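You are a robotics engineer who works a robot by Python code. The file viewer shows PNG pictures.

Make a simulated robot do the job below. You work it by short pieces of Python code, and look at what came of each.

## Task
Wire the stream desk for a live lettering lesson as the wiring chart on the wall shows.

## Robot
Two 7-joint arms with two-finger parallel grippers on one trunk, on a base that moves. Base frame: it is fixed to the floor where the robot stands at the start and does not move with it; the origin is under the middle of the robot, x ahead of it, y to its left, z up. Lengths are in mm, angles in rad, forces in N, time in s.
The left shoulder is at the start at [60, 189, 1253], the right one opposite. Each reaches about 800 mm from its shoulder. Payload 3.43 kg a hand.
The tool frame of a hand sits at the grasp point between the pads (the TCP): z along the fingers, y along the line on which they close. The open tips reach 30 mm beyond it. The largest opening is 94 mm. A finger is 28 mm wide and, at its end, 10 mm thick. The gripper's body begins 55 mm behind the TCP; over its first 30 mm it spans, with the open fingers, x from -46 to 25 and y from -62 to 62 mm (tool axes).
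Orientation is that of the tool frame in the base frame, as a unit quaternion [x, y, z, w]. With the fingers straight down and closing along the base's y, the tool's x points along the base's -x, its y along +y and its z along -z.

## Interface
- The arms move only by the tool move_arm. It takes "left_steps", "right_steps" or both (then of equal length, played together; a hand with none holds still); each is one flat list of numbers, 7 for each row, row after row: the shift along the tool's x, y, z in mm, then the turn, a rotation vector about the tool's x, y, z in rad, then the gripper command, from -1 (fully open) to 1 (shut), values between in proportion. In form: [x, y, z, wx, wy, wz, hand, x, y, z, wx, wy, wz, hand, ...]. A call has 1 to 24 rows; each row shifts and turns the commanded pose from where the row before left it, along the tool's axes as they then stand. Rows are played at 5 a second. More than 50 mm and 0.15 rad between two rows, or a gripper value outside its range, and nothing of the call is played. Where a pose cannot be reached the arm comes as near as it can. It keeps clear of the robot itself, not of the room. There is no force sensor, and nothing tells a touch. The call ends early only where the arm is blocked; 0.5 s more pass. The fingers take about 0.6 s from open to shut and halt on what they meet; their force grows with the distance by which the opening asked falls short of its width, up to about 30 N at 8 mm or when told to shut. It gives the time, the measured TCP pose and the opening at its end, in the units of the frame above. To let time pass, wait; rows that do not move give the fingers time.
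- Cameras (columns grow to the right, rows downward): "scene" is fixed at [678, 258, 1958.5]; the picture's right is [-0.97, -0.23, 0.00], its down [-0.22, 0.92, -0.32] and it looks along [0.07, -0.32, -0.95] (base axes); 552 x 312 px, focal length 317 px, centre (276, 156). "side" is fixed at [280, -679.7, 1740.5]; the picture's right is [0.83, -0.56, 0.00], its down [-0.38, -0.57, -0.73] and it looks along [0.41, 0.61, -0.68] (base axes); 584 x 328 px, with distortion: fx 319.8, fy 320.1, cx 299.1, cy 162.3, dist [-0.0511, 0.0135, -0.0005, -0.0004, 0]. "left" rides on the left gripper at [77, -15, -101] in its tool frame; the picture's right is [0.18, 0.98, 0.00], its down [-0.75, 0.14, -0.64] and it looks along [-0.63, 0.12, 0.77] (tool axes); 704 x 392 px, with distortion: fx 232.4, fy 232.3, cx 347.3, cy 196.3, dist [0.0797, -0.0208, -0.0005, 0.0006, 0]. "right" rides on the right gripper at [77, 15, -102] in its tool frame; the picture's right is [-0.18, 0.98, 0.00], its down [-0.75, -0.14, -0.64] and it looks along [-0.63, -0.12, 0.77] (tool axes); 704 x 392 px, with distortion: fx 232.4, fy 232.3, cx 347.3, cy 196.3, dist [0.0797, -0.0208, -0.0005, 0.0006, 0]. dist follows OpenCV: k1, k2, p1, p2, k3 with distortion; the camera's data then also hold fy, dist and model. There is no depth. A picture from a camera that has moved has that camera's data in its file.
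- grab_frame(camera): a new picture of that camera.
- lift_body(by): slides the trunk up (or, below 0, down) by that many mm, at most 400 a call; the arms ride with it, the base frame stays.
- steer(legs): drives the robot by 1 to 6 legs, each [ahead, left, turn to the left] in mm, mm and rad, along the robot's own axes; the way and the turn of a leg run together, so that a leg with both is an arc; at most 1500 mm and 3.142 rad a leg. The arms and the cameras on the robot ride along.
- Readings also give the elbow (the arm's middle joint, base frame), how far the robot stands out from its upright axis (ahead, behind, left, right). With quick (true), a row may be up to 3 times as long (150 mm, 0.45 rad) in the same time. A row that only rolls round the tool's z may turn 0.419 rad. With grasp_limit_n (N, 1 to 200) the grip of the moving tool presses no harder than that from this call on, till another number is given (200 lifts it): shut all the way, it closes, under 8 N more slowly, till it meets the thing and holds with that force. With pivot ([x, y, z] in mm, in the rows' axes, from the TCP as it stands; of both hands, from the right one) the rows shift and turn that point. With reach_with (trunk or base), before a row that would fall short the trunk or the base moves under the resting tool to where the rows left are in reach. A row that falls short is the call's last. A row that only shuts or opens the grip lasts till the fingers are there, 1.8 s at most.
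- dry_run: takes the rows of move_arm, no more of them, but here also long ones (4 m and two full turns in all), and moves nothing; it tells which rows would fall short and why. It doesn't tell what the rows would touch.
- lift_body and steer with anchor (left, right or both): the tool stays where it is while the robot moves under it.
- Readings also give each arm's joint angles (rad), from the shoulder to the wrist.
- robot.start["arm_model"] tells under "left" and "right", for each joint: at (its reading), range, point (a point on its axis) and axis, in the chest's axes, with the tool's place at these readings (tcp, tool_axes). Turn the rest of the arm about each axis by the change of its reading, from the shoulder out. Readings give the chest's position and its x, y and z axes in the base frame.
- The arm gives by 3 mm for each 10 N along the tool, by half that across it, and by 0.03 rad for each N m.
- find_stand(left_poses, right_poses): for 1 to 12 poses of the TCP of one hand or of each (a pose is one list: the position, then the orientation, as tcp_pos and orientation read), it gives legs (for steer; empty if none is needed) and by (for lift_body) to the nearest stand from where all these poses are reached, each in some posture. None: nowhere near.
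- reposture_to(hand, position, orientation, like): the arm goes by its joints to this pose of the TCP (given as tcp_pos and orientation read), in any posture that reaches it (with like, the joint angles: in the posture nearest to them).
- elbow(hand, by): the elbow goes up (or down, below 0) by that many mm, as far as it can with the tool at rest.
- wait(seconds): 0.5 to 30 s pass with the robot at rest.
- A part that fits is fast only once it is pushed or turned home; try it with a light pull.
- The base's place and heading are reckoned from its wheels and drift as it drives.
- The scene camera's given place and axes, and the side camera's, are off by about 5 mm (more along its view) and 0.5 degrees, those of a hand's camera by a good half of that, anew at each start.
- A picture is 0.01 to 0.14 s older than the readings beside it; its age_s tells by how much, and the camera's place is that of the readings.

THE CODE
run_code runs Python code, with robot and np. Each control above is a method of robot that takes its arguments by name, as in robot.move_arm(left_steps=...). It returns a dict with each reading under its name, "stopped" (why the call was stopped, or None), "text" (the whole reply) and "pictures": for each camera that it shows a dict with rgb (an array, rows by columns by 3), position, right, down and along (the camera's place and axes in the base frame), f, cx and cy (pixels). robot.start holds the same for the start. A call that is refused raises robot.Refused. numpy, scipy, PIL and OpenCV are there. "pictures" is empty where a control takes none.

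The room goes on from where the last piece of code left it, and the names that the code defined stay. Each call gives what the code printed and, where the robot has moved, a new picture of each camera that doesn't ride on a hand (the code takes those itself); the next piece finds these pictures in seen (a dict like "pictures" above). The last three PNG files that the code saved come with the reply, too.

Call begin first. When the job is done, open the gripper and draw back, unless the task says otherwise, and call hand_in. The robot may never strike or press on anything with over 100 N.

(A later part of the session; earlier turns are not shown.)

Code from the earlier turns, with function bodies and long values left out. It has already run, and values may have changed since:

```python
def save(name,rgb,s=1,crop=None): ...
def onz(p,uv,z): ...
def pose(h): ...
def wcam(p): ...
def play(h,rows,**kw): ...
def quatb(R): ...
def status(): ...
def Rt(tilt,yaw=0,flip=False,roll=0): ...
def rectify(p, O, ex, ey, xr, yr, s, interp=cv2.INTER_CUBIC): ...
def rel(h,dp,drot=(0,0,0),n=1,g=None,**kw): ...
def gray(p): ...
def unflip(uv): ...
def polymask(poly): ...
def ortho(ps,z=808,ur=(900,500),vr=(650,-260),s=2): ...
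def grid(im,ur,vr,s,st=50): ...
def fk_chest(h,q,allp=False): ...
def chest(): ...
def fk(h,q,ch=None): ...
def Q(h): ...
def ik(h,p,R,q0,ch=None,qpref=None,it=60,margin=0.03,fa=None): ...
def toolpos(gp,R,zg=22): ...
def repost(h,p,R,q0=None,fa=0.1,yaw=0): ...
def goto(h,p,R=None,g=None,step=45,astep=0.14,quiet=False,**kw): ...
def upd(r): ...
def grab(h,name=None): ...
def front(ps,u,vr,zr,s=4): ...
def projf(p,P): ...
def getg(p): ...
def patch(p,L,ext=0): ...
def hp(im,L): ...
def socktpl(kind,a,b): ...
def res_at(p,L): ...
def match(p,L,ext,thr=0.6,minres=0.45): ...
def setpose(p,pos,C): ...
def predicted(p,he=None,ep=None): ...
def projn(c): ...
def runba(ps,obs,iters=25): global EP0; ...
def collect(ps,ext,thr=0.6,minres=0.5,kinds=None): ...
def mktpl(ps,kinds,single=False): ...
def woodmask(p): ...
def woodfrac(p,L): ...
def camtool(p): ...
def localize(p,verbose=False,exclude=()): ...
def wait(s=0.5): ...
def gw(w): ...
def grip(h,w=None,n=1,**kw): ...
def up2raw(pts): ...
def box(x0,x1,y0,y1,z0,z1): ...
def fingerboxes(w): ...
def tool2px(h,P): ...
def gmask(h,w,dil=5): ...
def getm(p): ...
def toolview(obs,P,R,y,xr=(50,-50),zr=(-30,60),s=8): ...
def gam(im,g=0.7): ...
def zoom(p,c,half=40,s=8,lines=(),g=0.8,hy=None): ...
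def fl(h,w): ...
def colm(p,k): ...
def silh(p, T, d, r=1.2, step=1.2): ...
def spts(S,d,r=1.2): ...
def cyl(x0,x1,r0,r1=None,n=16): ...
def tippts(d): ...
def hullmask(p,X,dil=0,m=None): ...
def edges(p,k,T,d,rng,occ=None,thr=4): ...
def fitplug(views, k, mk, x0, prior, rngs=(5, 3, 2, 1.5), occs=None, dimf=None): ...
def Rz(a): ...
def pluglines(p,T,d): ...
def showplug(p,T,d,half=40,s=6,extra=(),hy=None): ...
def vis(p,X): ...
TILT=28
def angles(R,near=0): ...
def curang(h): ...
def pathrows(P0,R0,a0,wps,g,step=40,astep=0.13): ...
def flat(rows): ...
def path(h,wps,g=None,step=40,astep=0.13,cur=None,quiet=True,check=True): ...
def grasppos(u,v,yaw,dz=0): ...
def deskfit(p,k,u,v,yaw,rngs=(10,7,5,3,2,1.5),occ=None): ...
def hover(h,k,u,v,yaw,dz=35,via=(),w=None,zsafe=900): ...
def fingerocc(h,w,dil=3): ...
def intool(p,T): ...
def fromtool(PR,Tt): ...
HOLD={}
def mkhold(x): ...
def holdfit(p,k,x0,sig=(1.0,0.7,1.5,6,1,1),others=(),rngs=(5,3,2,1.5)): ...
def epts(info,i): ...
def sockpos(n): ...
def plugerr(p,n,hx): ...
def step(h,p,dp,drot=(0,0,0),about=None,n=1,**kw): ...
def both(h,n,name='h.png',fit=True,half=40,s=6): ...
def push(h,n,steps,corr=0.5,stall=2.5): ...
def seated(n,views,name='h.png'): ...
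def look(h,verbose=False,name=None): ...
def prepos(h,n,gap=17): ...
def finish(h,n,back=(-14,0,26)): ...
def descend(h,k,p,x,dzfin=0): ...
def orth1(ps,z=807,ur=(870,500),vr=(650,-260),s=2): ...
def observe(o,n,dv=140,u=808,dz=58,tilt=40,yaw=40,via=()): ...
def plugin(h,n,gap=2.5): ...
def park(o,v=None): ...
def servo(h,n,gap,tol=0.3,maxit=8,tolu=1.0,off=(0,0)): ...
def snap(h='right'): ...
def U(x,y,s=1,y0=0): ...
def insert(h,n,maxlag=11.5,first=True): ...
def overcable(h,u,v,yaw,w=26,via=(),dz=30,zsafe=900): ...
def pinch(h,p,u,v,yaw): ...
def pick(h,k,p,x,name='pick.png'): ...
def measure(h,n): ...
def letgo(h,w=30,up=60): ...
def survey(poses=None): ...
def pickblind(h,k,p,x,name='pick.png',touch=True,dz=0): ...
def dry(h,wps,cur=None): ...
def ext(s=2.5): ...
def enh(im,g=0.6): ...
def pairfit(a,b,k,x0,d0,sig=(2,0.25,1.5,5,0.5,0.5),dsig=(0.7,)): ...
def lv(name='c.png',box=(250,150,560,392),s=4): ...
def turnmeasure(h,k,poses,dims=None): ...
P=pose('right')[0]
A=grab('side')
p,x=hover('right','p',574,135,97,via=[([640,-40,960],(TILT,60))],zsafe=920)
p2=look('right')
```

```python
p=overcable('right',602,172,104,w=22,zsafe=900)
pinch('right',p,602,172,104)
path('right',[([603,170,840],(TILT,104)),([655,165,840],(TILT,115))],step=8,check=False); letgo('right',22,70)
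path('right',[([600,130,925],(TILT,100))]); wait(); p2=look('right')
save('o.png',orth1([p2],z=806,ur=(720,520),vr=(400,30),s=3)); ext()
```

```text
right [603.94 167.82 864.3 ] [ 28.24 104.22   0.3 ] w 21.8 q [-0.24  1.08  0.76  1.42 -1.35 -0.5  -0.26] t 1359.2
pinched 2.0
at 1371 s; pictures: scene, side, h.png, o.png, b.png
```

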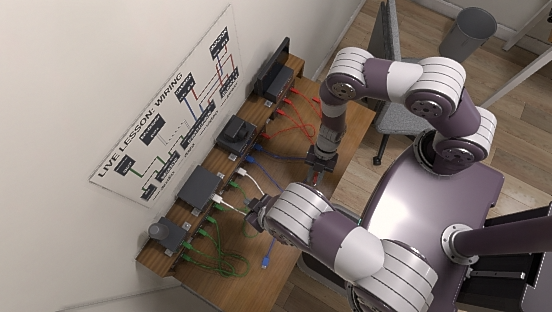

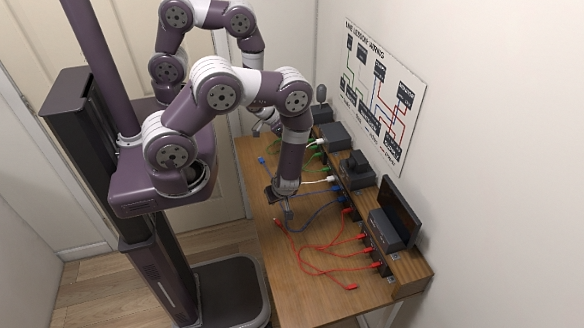

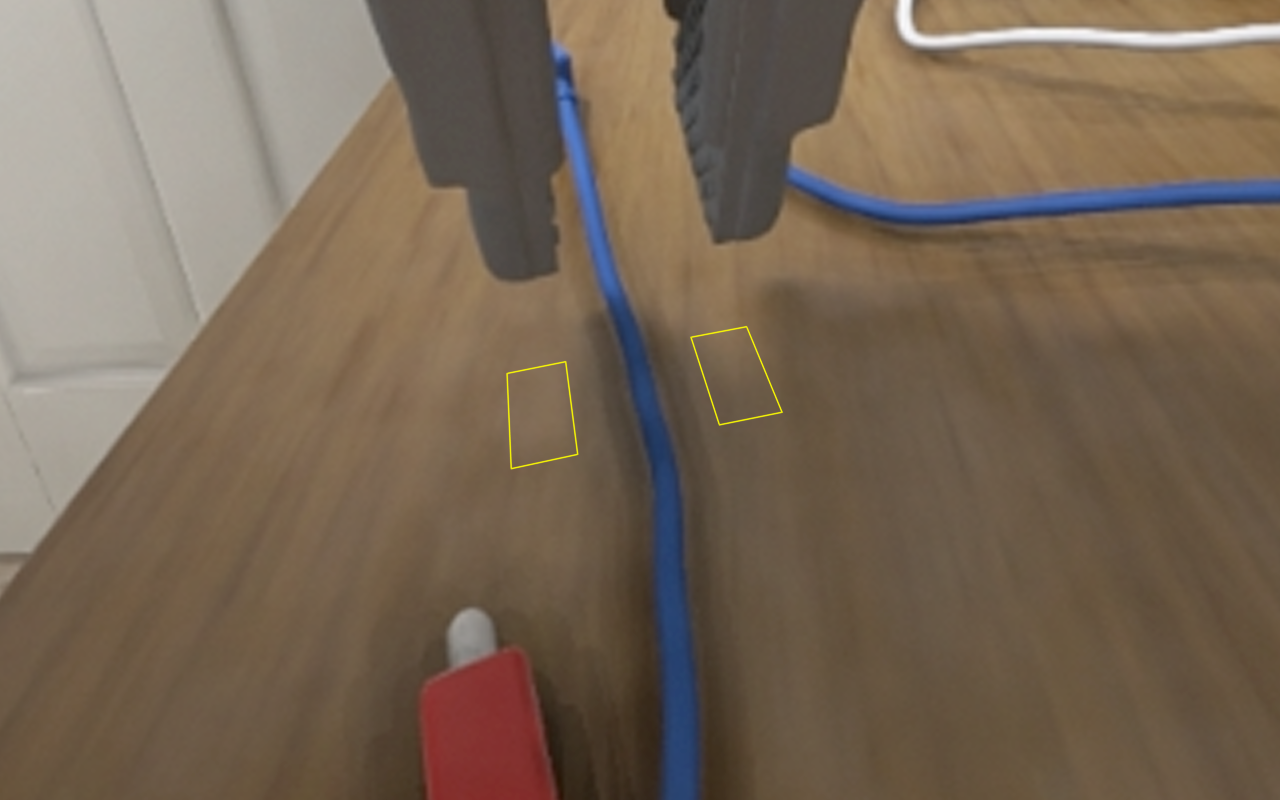

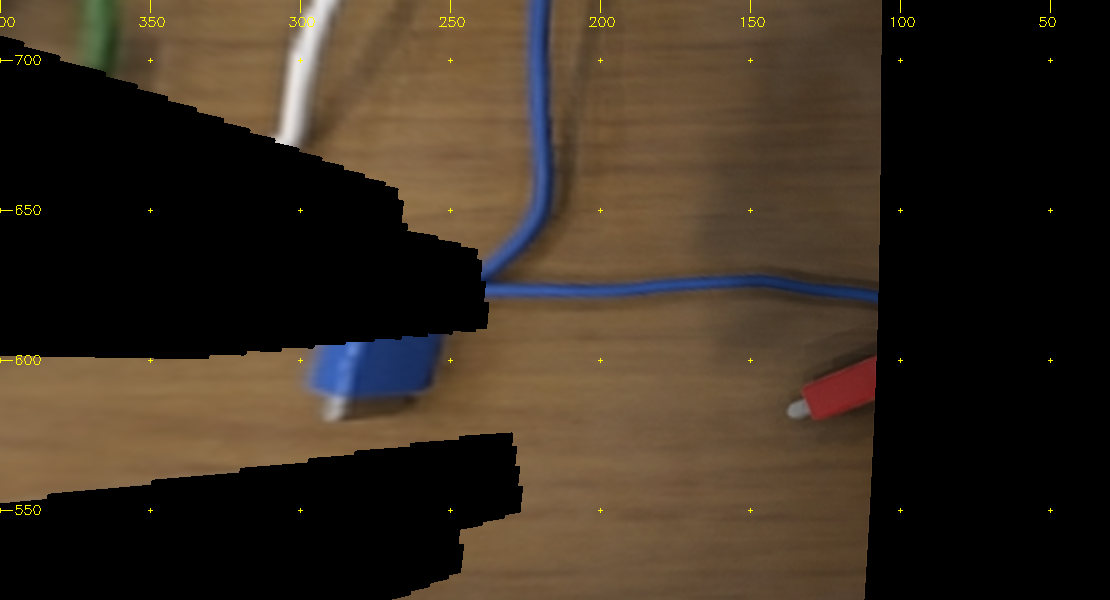

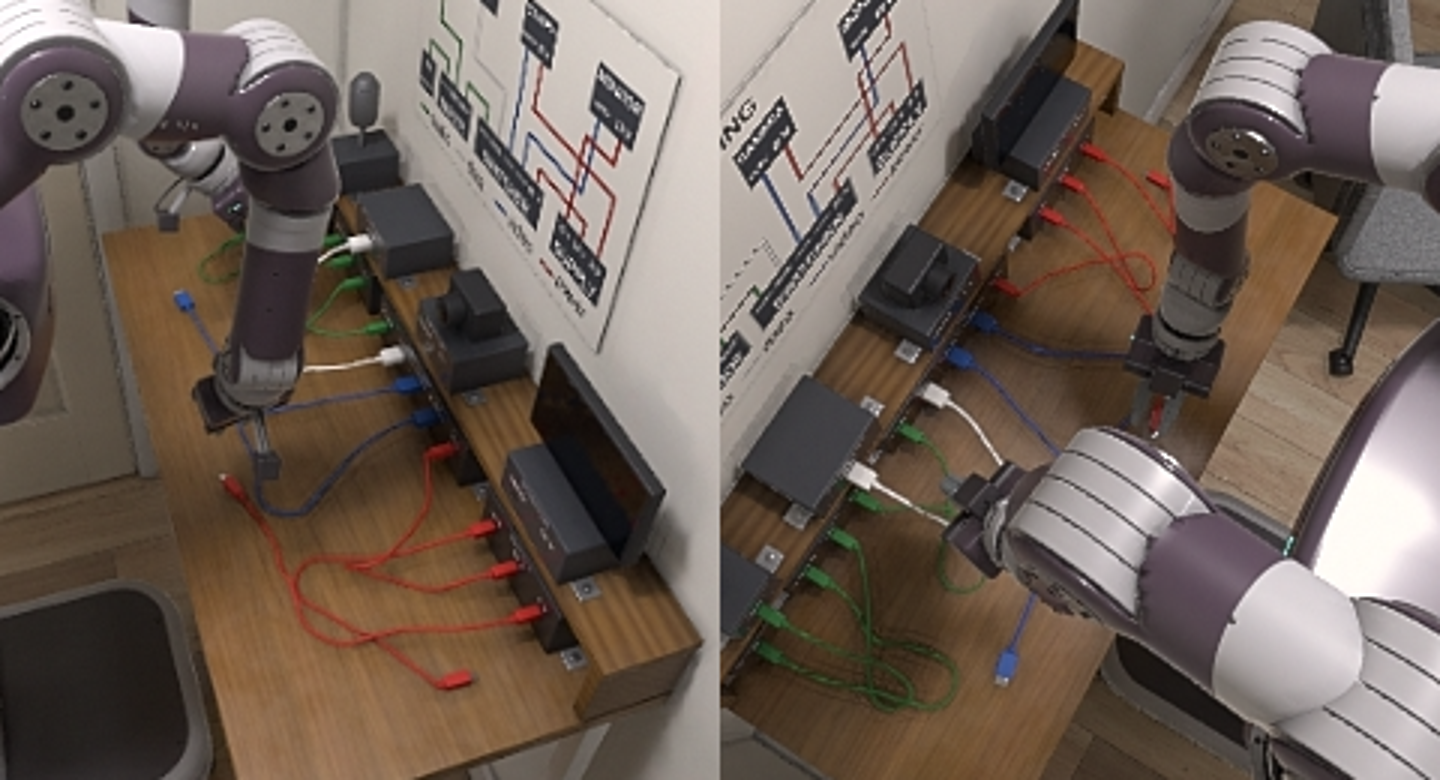

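```python
p,x=hover('right','p',586,125.7,110,w=21,zsafe=900)
F=[(projf(p,np.r_[x[:2],805]+np.array([[-30,s*10.5,0],[-6,s*10.5,0],[-6,s*20.5,0],[-30,s*20.5,0],[-30,s*10.5,0]])@Rz(x[2]).T),(255,255,0)) for s in(1,-1)]
save('z.png',zoom(p,projf(p,np.array([[590,110,805.]]))[0],110,5,F,hy=70))
```

```text
right [598.51  97.63 869.5 ] [ 28.25 110.04   0.17] w 21.4 q [ 0.01  1.1   0.7   1.51 -1.61 -0.46 -0.35] t 1371.9
desk fit [586.86 125.67 110.65 808.59] [72] 0.28 [0.12 0.21 0.32 0.15]
at 1372 s; pictures: scene, side, h.png, z.png
```

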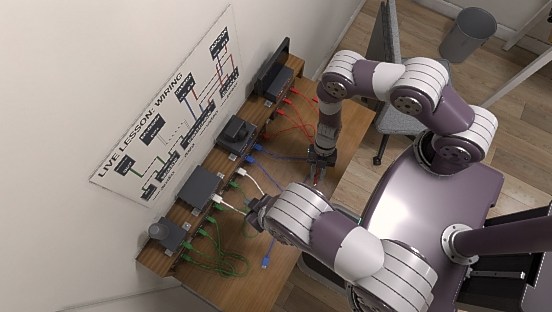

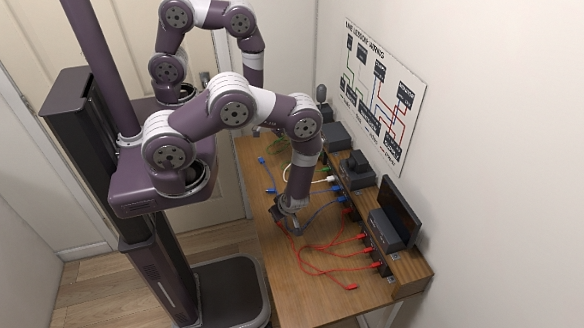

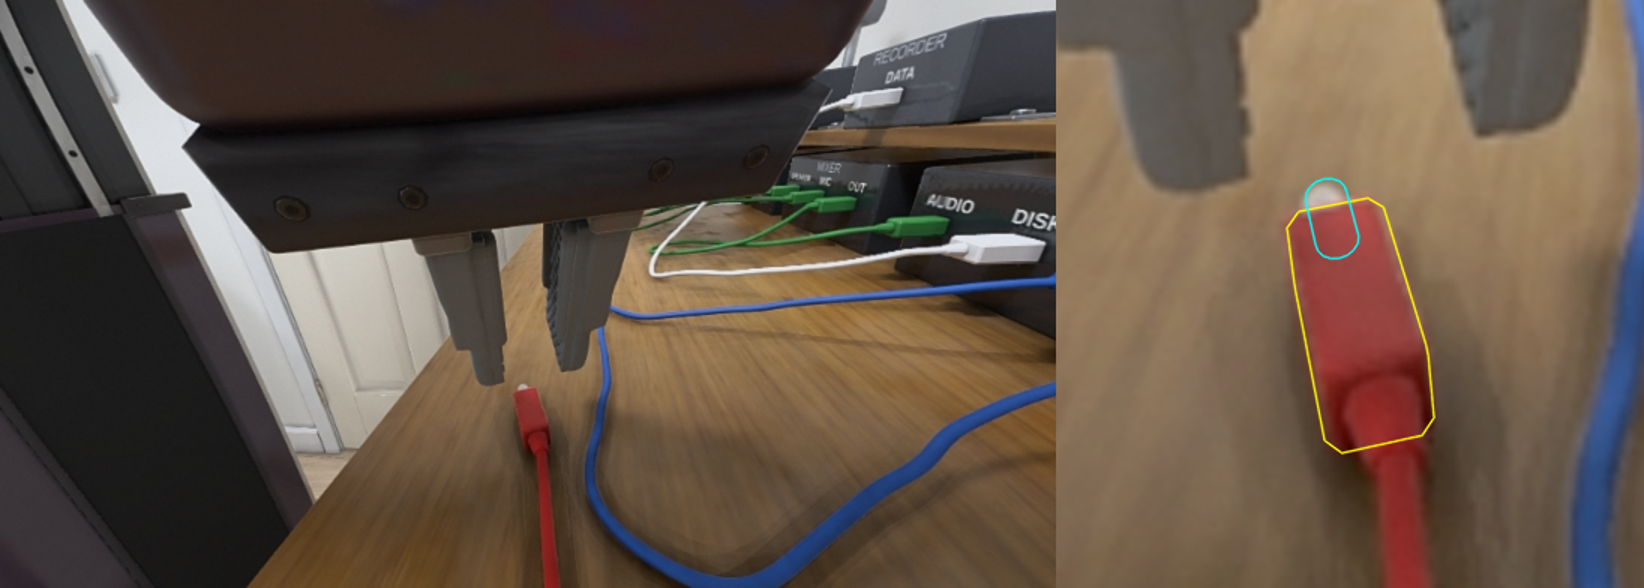

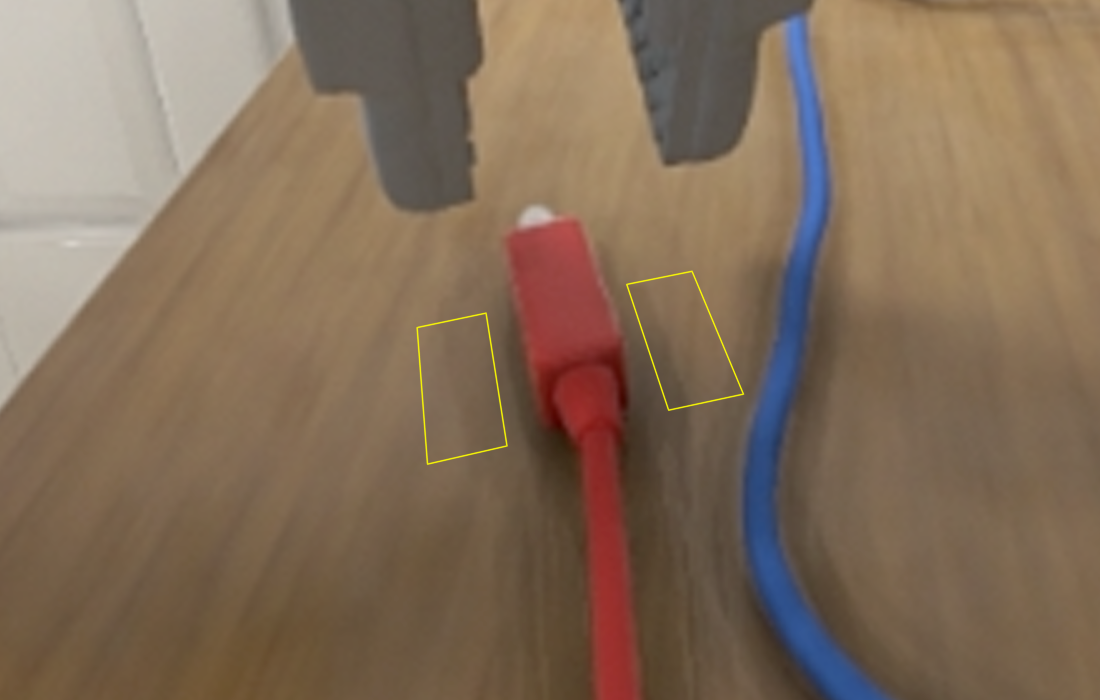

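```python
pick('right','p',p,x)
P=pose('right')[0]
path('right',[(P+[5,-10,60],(TILT,105)),([640,80,970],(TILT,80)),([720,95,985],(TILT,40))],step=12,quiet=False); wait(); ext()
```

```text
desk fit [586.71 125.7  110.62 808.6 ] [65] 0.26 [0.14 0.32 0.34 0.15]
to go (along, left, up) [ 1.93 -1.01 -4.99]
reading vs touch 0.0
desk fit [586.81 125.23 110.64 808.62] [67] 0.25 [0.15 0.32 0.33 0.15]
left over [1.19 0.69 1.  ] yaw -0.1
closed 10.8 hold [ 33.22   0.85 -24.93   0.     0.     0.  ]
right [720.62  95.17 983.2 ] [28.16 40.09  0.29] w 10.8 q [-0.08  0.61  0.87  1.63 -0.66 -0.47  0.05] t 1381.6
at 1382 s; pictures: scene, side, pick.png, b.png
```

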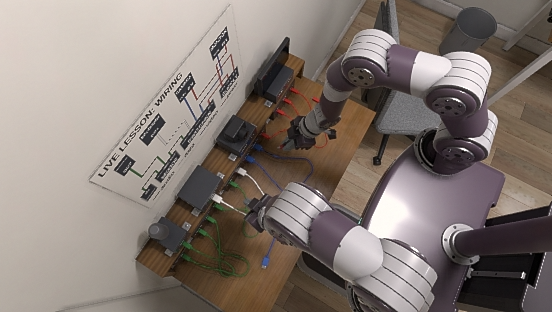

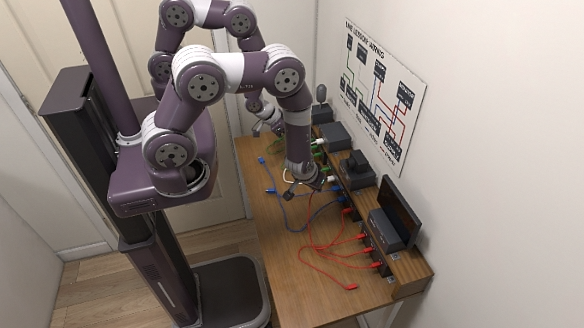

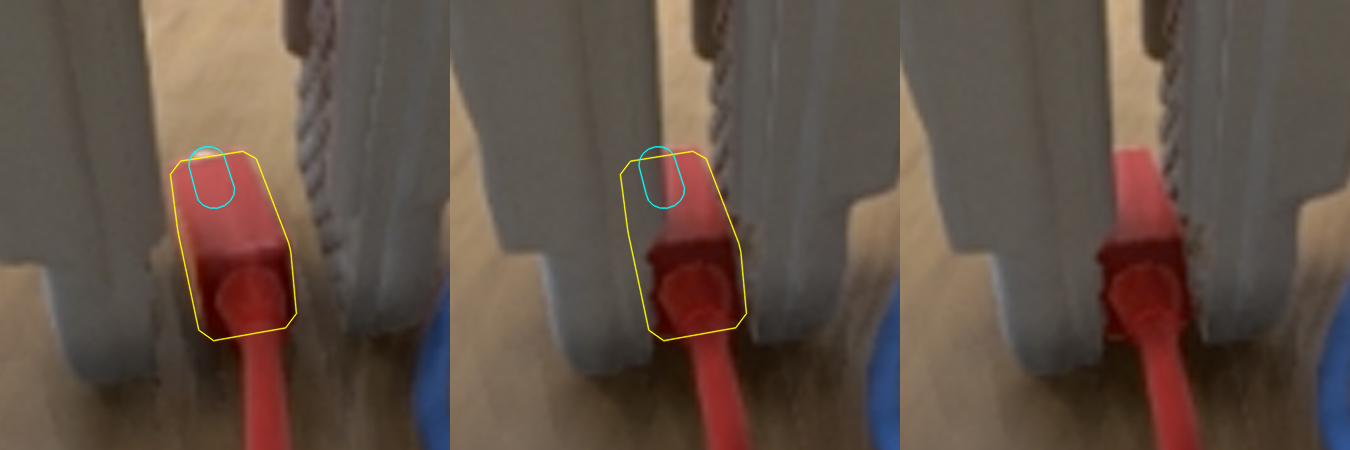

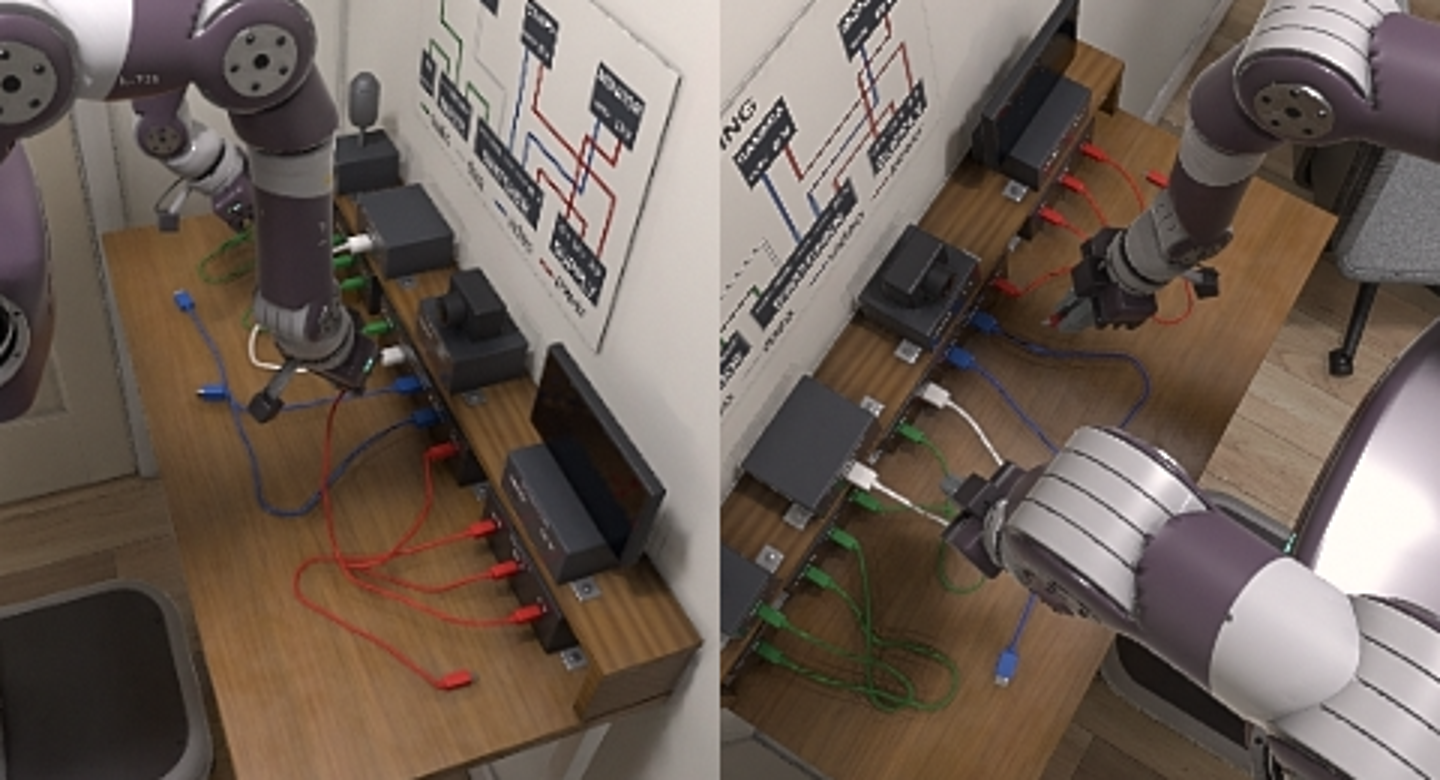

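```python
path('right',[([765,108,965],(TILT,12))],step=12); wait()
observe('left','CAM_8',dv=135,dz=52,u=800)
X=turnmeasure('right','p',[([780,110,962],12),([772,105,965],26)])
```

```text
left [798.64 254.61 982.9 ] [ 39.78 -40.29  -0.1 ] w 0.1 q [-0.14  0.75  0.85  1.36 -0.73 -0.55  0.19] t 1385.9
loc 24 12 [0.03 0.04 0.05] [0.11 0.12 0.07]
[ 33.23   0.92 -24.11   2.71  -0.01  -0.06  12.44] [5, 33] 0.16 [0.17 0.21 0.17 0.97 0.5  0.49 0.23]
loc 10 12 [0.1  0.11 0.12] [0.11 0.13 0.08]
[ 33.59   0.97 -24.78  -1.87   0.    -0.05  12.69] [5, 35] 0.17 [0.11 0.21 0.15 1.14 0.49 0.5  0.18]
at 1389 s; pictures: scene, side, z.png
```

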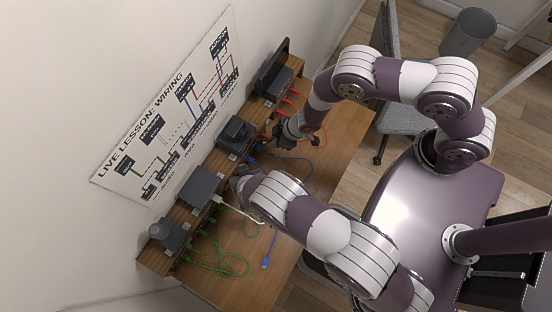

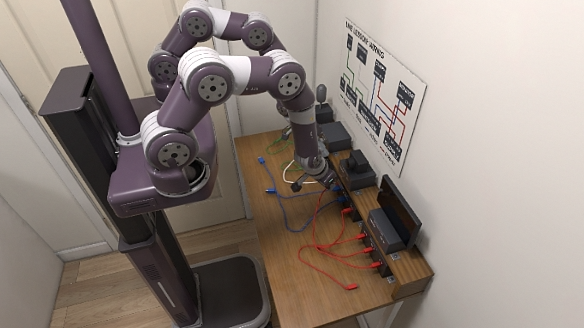

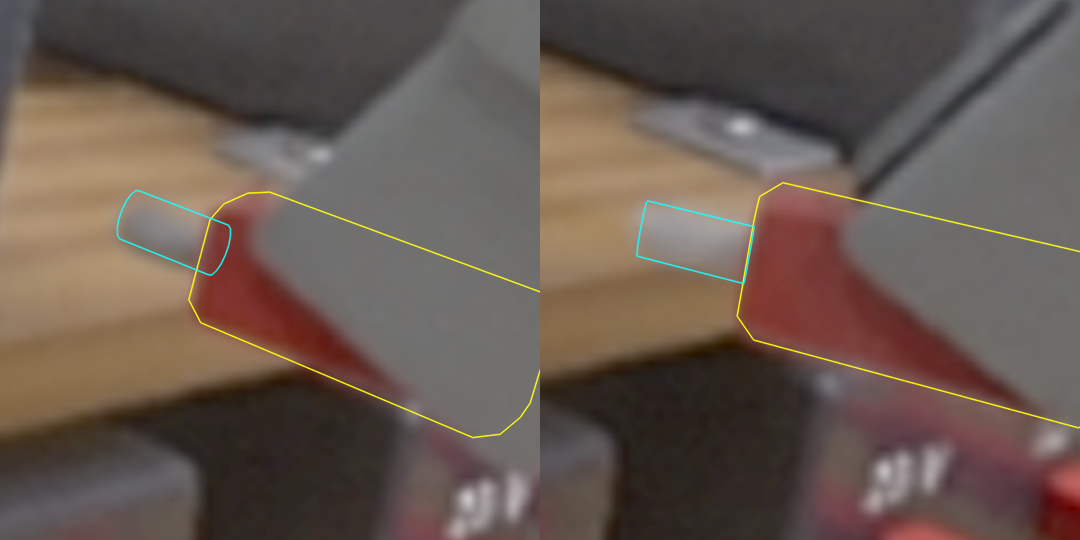

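```python
HOLD['right']=np.array([33.4,0.85,-24.5,0,0,0])
X=turnmeasure('right','p',[([780,105,985],24),([790,108,978],16),([775,95,995],30)])
print(X[:,2]+9*np.sin(np.radians(X[:,3])))
```

```text
loc 12 12 [0.1  0.13 0.12] [0.11 0.13 0.08]
[ 33.62   0.9  -24.29   2.39  -0.08  -0.05  12.21] [5, 42] 0.1 [0.11 0.21 0.13 0.65 0.5  0.5  0.21]
loc 20 12 [0.06 0.05 0.07] [0.11 0.12 0.07]
[ 33.3    0.9  -24.37   1.02  -0.01  -0.05  12.28] [5, 32] 0.11 [0.16 0.24 0.16 1.   0.5  0.49 0.22]
loc 11 12 [0.15 0.18 0.16] [0.11 0.13 0.08]
[ 33.45   0.94 -24.58  -0.01  -0.03  -0.09  12.93] [5, 42] 0.14 [0.19 0.22 0.11 0.58 0.5  0.5  0.17]
[-23.91 -24.21 -24.58]
at 1393 s; pictures: scene, side, z.png
```

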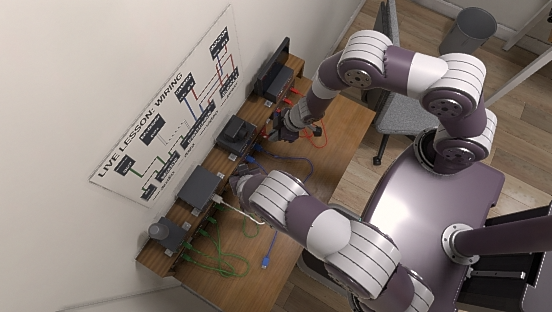

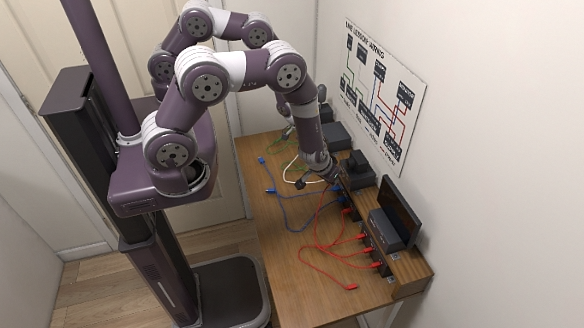

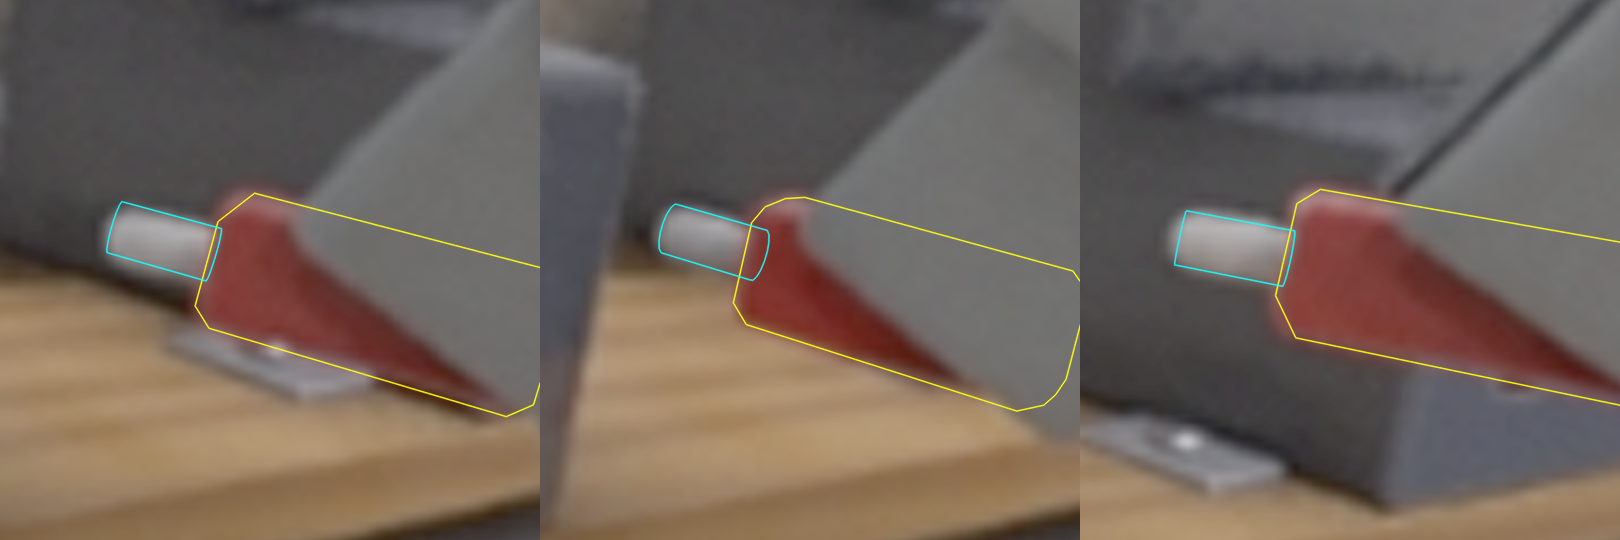

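```python
HOLD['right']=np.array([33.5,0.85,-24.5,0.3,0,0])
pp=prepos('right','CAM_8')
path('right',[([780,120,960],(TILT,0)),(pp,(TILT,0))],step=12); wait()
plugin('right','CAM_8')
```

```text
servo 3 [-2.5  -0.28  0.02] rot [-0.    0.38  0.1 ] loc 20 sd [0.04 0.05 0.05]
 push lag 0.6 tip [-0.57  0.02  0.57] rot [-0.01  0.51  0.08] loc 20 w 10.9
 push lag 1.7 tip [ 0.79 -0.02  0.59] rot [0.01 0.74 0.17] loc 20 w 10.9
 push lag 3.0 tip [2.04 0.01 0.52] rot [-0.01  0.67  0.06] loc 20 w 10.9
 push lag 4.2 tip [ 3.32 -0.01  0.52] rot [0.   0.99 0.16] loc 20 w 10.9
 push lag 5.8 tip [4.2  0.01 0.48] rot [-0.04  0.97  0.12] loc 20 w 10.9
 push lag 4.3 tip [8.22 0.03 0.32] rot [-0.03  0.86  0.02] loc 20 w 10.9
 push lag 5.4 tip [ 8.6  -0.01  0.31] rot [0.02 0.94 0.12] loc 20 w 10.9
 push lag 6.9 tip [ 8.6  -0.01  0.28] rot [-0.06  1.07  0.06] loc 20 w 10.9
 push lag 8.4 tip [8.62 0.   0.31] rot [-0.03  1.01  0.15] loc 20 w 10.9
home True
pull [8.61 0.02 0.4 ] [-0.01  0.2  -0.03] moved -0.01
open (array([9.5 , 1.19, 1.64]), array([0.22, 0.08, 0.13]))
CAM_8 shoulder offset [-0.5  -0.04  0.37] rot [-1.5   1.51 -0.55] [59, 53] 0.15 [0.21 0.1  0.15]
at 1413 s; pictures: scene, side, h.png
```

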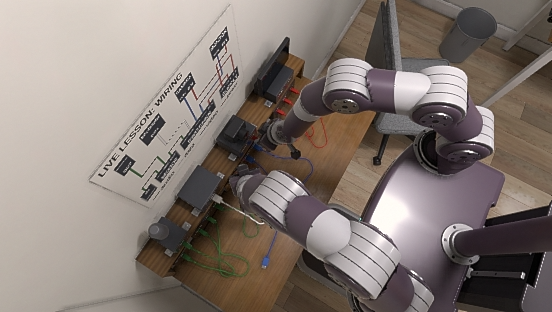

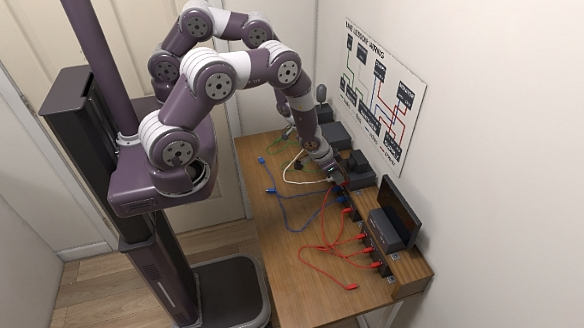

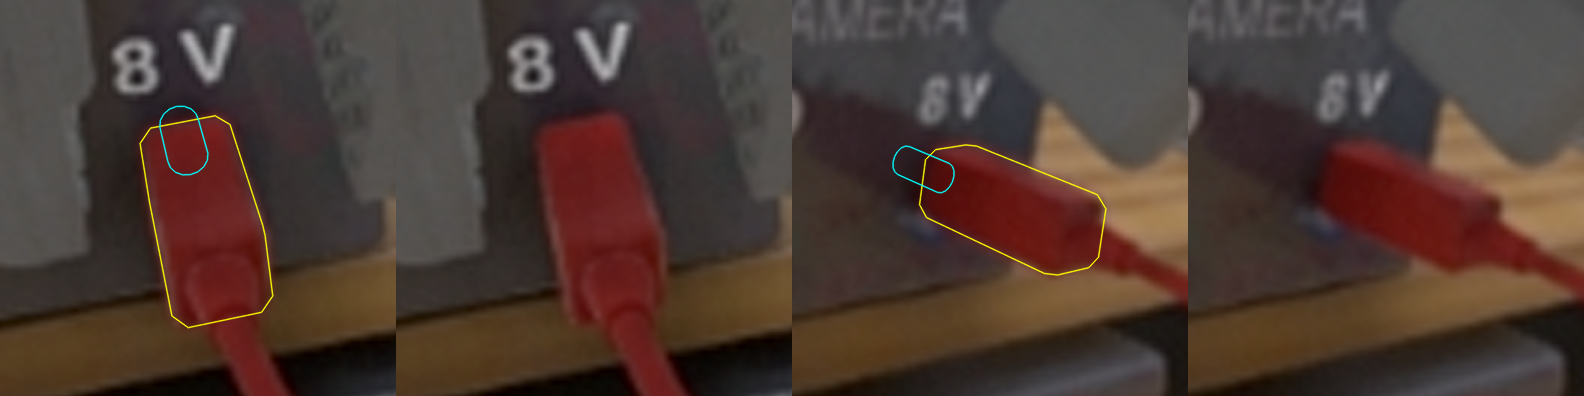

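```python
path('left',[([740,290,1020],(40,-25))])
P=pose('right')[0]
path('right',[(P+[-40,0,40],(TILT,0))])
A=grab('side'); s_=onz(A,np.array([200+469/3,60+678/3]),809); r_=onz(A,np.array([200+442/3,60+682/3]),809); print(s_,r_,np.degrees(np.arctan2(*(s_-r_)[1::-1])))
p,x=hover('right','p',s_[0],s_[1],-12,via=[([730,-150,990],(TILT,-10))],zsafe=930,w=26)
F=[(projf(p,np.r_[x[:2],805]+np.array([[-30,s*13,0],[-6,s*13,0],[-6,s*23,0],[-30,s*23,0],[-30,s*13,0]])@Rz(x[2]).T),(255,255,0)) for s in(1,-1)]
save('z.png',zoom(p,projf(p,np.r_[x[:2],805][None]+[-15,0,0])[0],110,5,F,hy=70))
```

```text
[ 763.15 -189.58  809.  ] [ 735.31 -185.4   809.  ] -8.54240270766845
right [ 734.2  -184.05  866.8 ] [ 27.88 -11.72  -0.14] w 25.9 q [ 0.54  1.04  0.88  1.12 -0.39 -0.4   0.07] t 1419.1
desk fit [ 765.91 -186.64   -1.54  808.64] [70] 0.12 [0.23 0.09 0.3  0.15]
at 1420 s; pictures: scene, side, h.png, z.png
```

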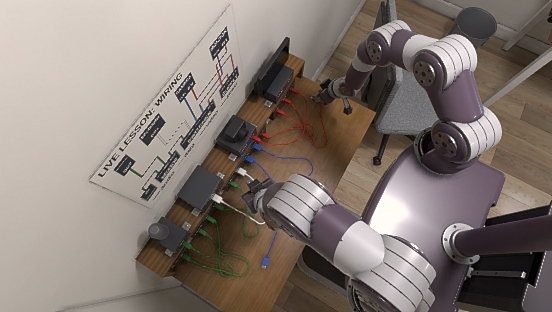

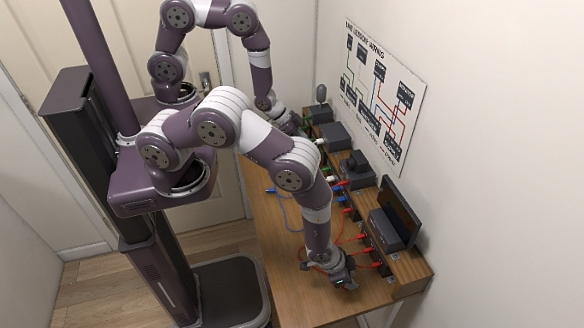

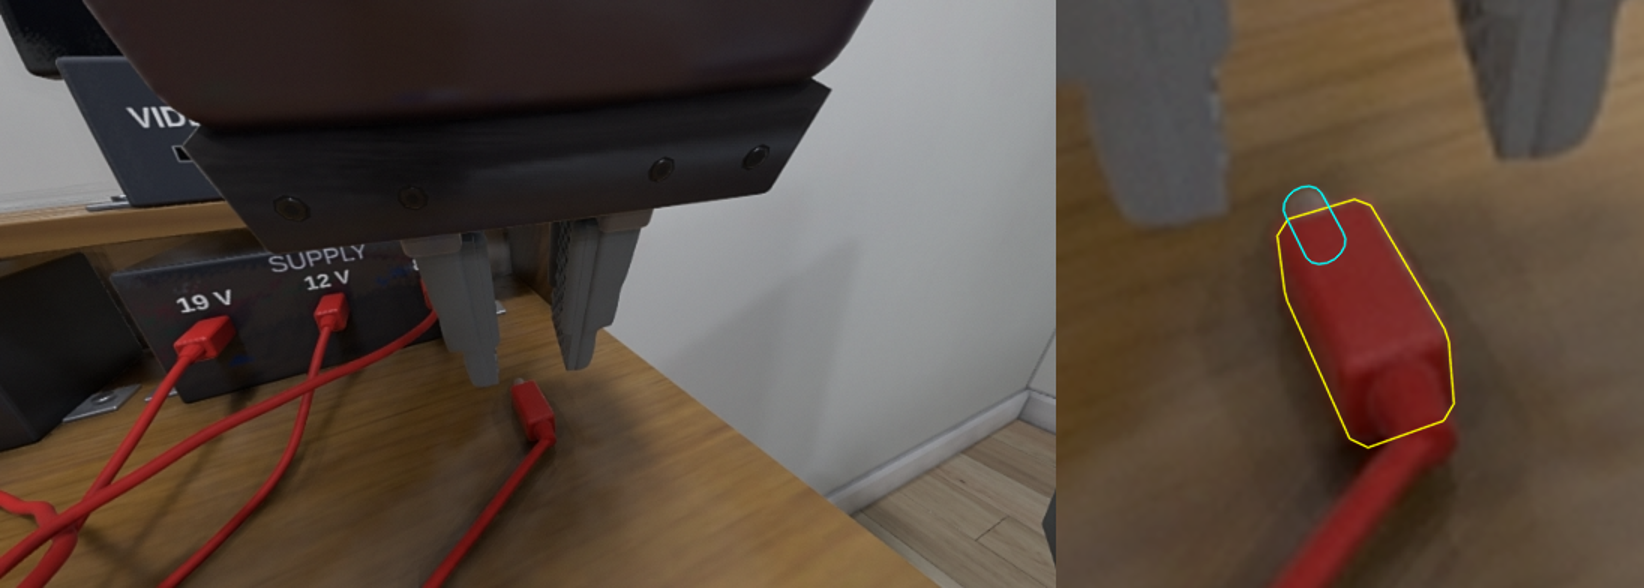

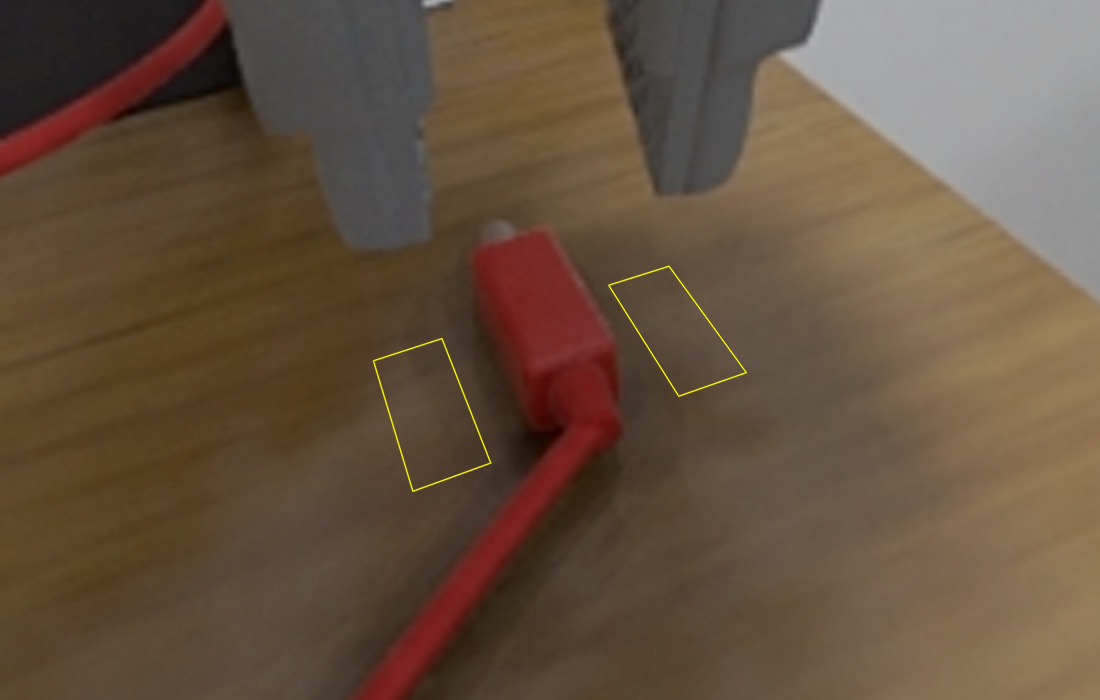

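```python
pick('right','p',p,x)
P=pose('right')[0]
path('right',[(P+[-5,0,70],(TILT,0)),([745,-165,960],(TILT,5)),([770,-148,968],(TILT,12))],step=12,quiet=False); wait()
observe('left','MON_19',dv=140,dz=54,u=795,via=[([735,150,1020],(40,-35))])
X=turnmeasure('right','p',[([782,-146,968],14),([775,-150,975],26)]); print(X[:,2]+9*np.sin(np.radians(X[:,3]))); ext()
```

```text
desk fit [ 763.74 -187.31   -1.2   808.7 ] [66] 0.15 [0.32 0.09 0.29 0.15]
to go (along, left, up) [-0.67  1.   -5.81]
reading vs touch 0.3
desk fit [ 764.04 -187.07   -1.19  808.72] [65] 0.15 [0.35 0.08 0.27 0.15]
left over [-0.52 -0.34  1.  ] yaw -0.1
closed 11.9 hold [ 31.35   0.85 -25.04   0.     0.     0.  ]
right [ 768.68 -147.82  967.9 ] [27.69 11.99 -0.05] w 11.9 q [ 0.5   0.85  0.63  1.47 -1.03 -0.36  0.35] t 1428.0
left [795.37   6.41 988.  ] [ 40.07 -39.81   0.17] w 0.1 q [-0.71  0.98  0.67  0.98  0.05 -0.19 -0.04] t 1431.6
loc 14 10 [0.14 0.1  0.18] [0.15 0.21 0.1 ]
[ 32.9    0.74 -25.62  -0.93  -0.04   0.06  11.65] [10, 29] 0.16 [0.17 0.15 0.19 1.23 0.49 0.49 0.24]
loc 4 10 [0.43 0.34 0.38] [0.15 0.21 0.1 ]
[ 33.1    0.84 -25.67  -0.52  -0.13   0.12  11.65] [12, 40] 0.17 [0.12 0.14 0.13 0.81 0.43 0.49 0.2 ]
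[-25.77 -25.75]
at 1435 s; pictures: scene, side, pick.png, z.png, b.png
```

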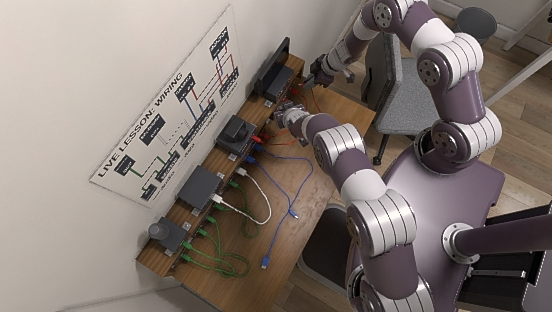

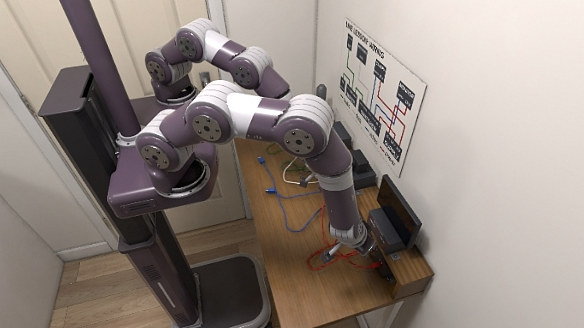

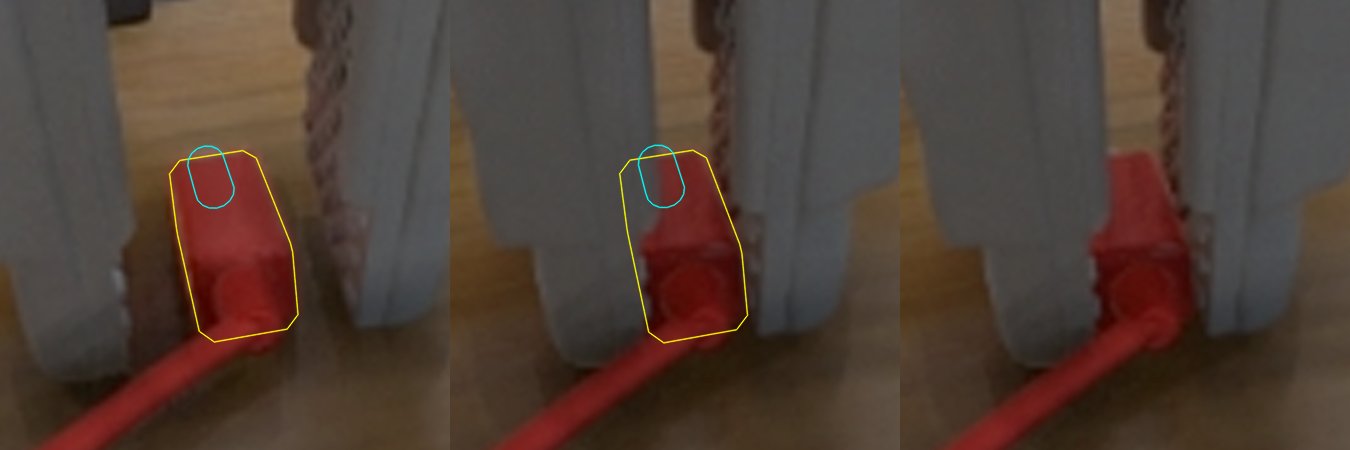

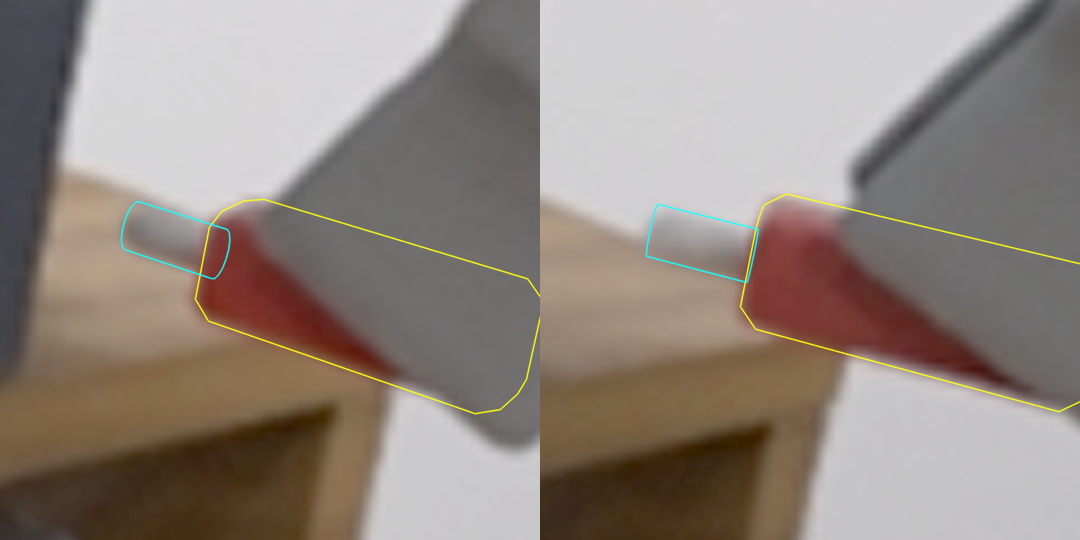

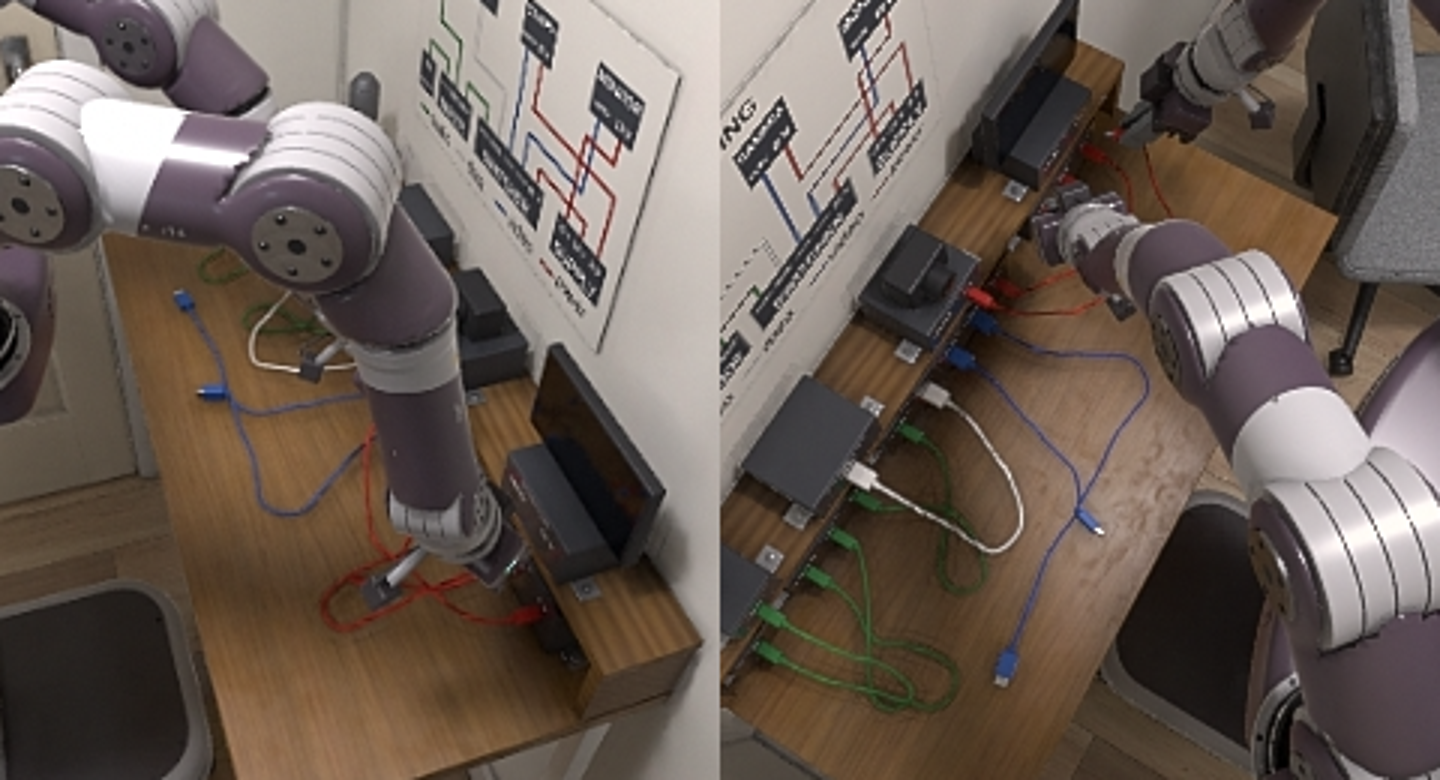

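```python
HOLD['right']=np.array([33.0,0.83,-25.65,-0.7,0,0])
pp=prepos('right','MON_19')
path('right',[([780,-136,960],(TILT,0)),(pp,(TILT,0))],step=12); wait()
plugin('right','MON_19')
```

```text
servo 5 [-2.81 -0.02  0.16] rot [-0.21  0.02 -0.3 ] loc 8 sd [0.16 0.08 0.14]
 push lag 0.8 tip [-1.13  1.38  0.32] rot [-0.14  0.05  0.17] loc 8 w 11.9
 push lag 1.9 tip [0.32 0.06 0.3 ] rot [-0.21  0.32  0.01] loc 8 w 11.9
 push lag 2.8 tip [1.91 0.11 0.26] rot [-0.2   0.45 -0.16] loc 8 w 11.9
 push lag 3.8 tip [3.43 0.06 0.22] rot [-0.23  0.44 -0.2 ] loc 8 w 11.9
 push lag 5.5 tip [4.17 0.03 0.24] rot [-0.18  0.58 -0.06] loc 8 w 11.9
 push lag 4.5 tip [ 7.66 -0.01  0.16] rot [-0.18  0.73 -0.03] loc 8 w 11.7
 push lag 4.9 tip [ 8.77 -0.02  0.11] rot [-0.15  0.79  0.01] loc 8 w 11.7
 push lag 6.4 tip [ 8.8  -0.03  0.11] rot [-0.14  0.88  0.03] loc 8 w 11.7
 push lag 7.9 tip [ 8.79 -0.03  0.11] rot [-0.18  0.83 -0.05] loc 8 w 11.7
home True
pull [ 8.78 -0.05  0.22] [-0.2   0.04  0.1 ] moved -0.01
open (array([ 9.69, -0.34,  1.26]), array([-0.23, -0.25,  0.18]))
MON_19 shoulder offset [-0.49  0.1   0.04] rot [1.83 1.25 0.66] [60, 51] 0.15 [0.18 0.1  0.14]
at 1456 s; pictures: scene, side, h.png
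```

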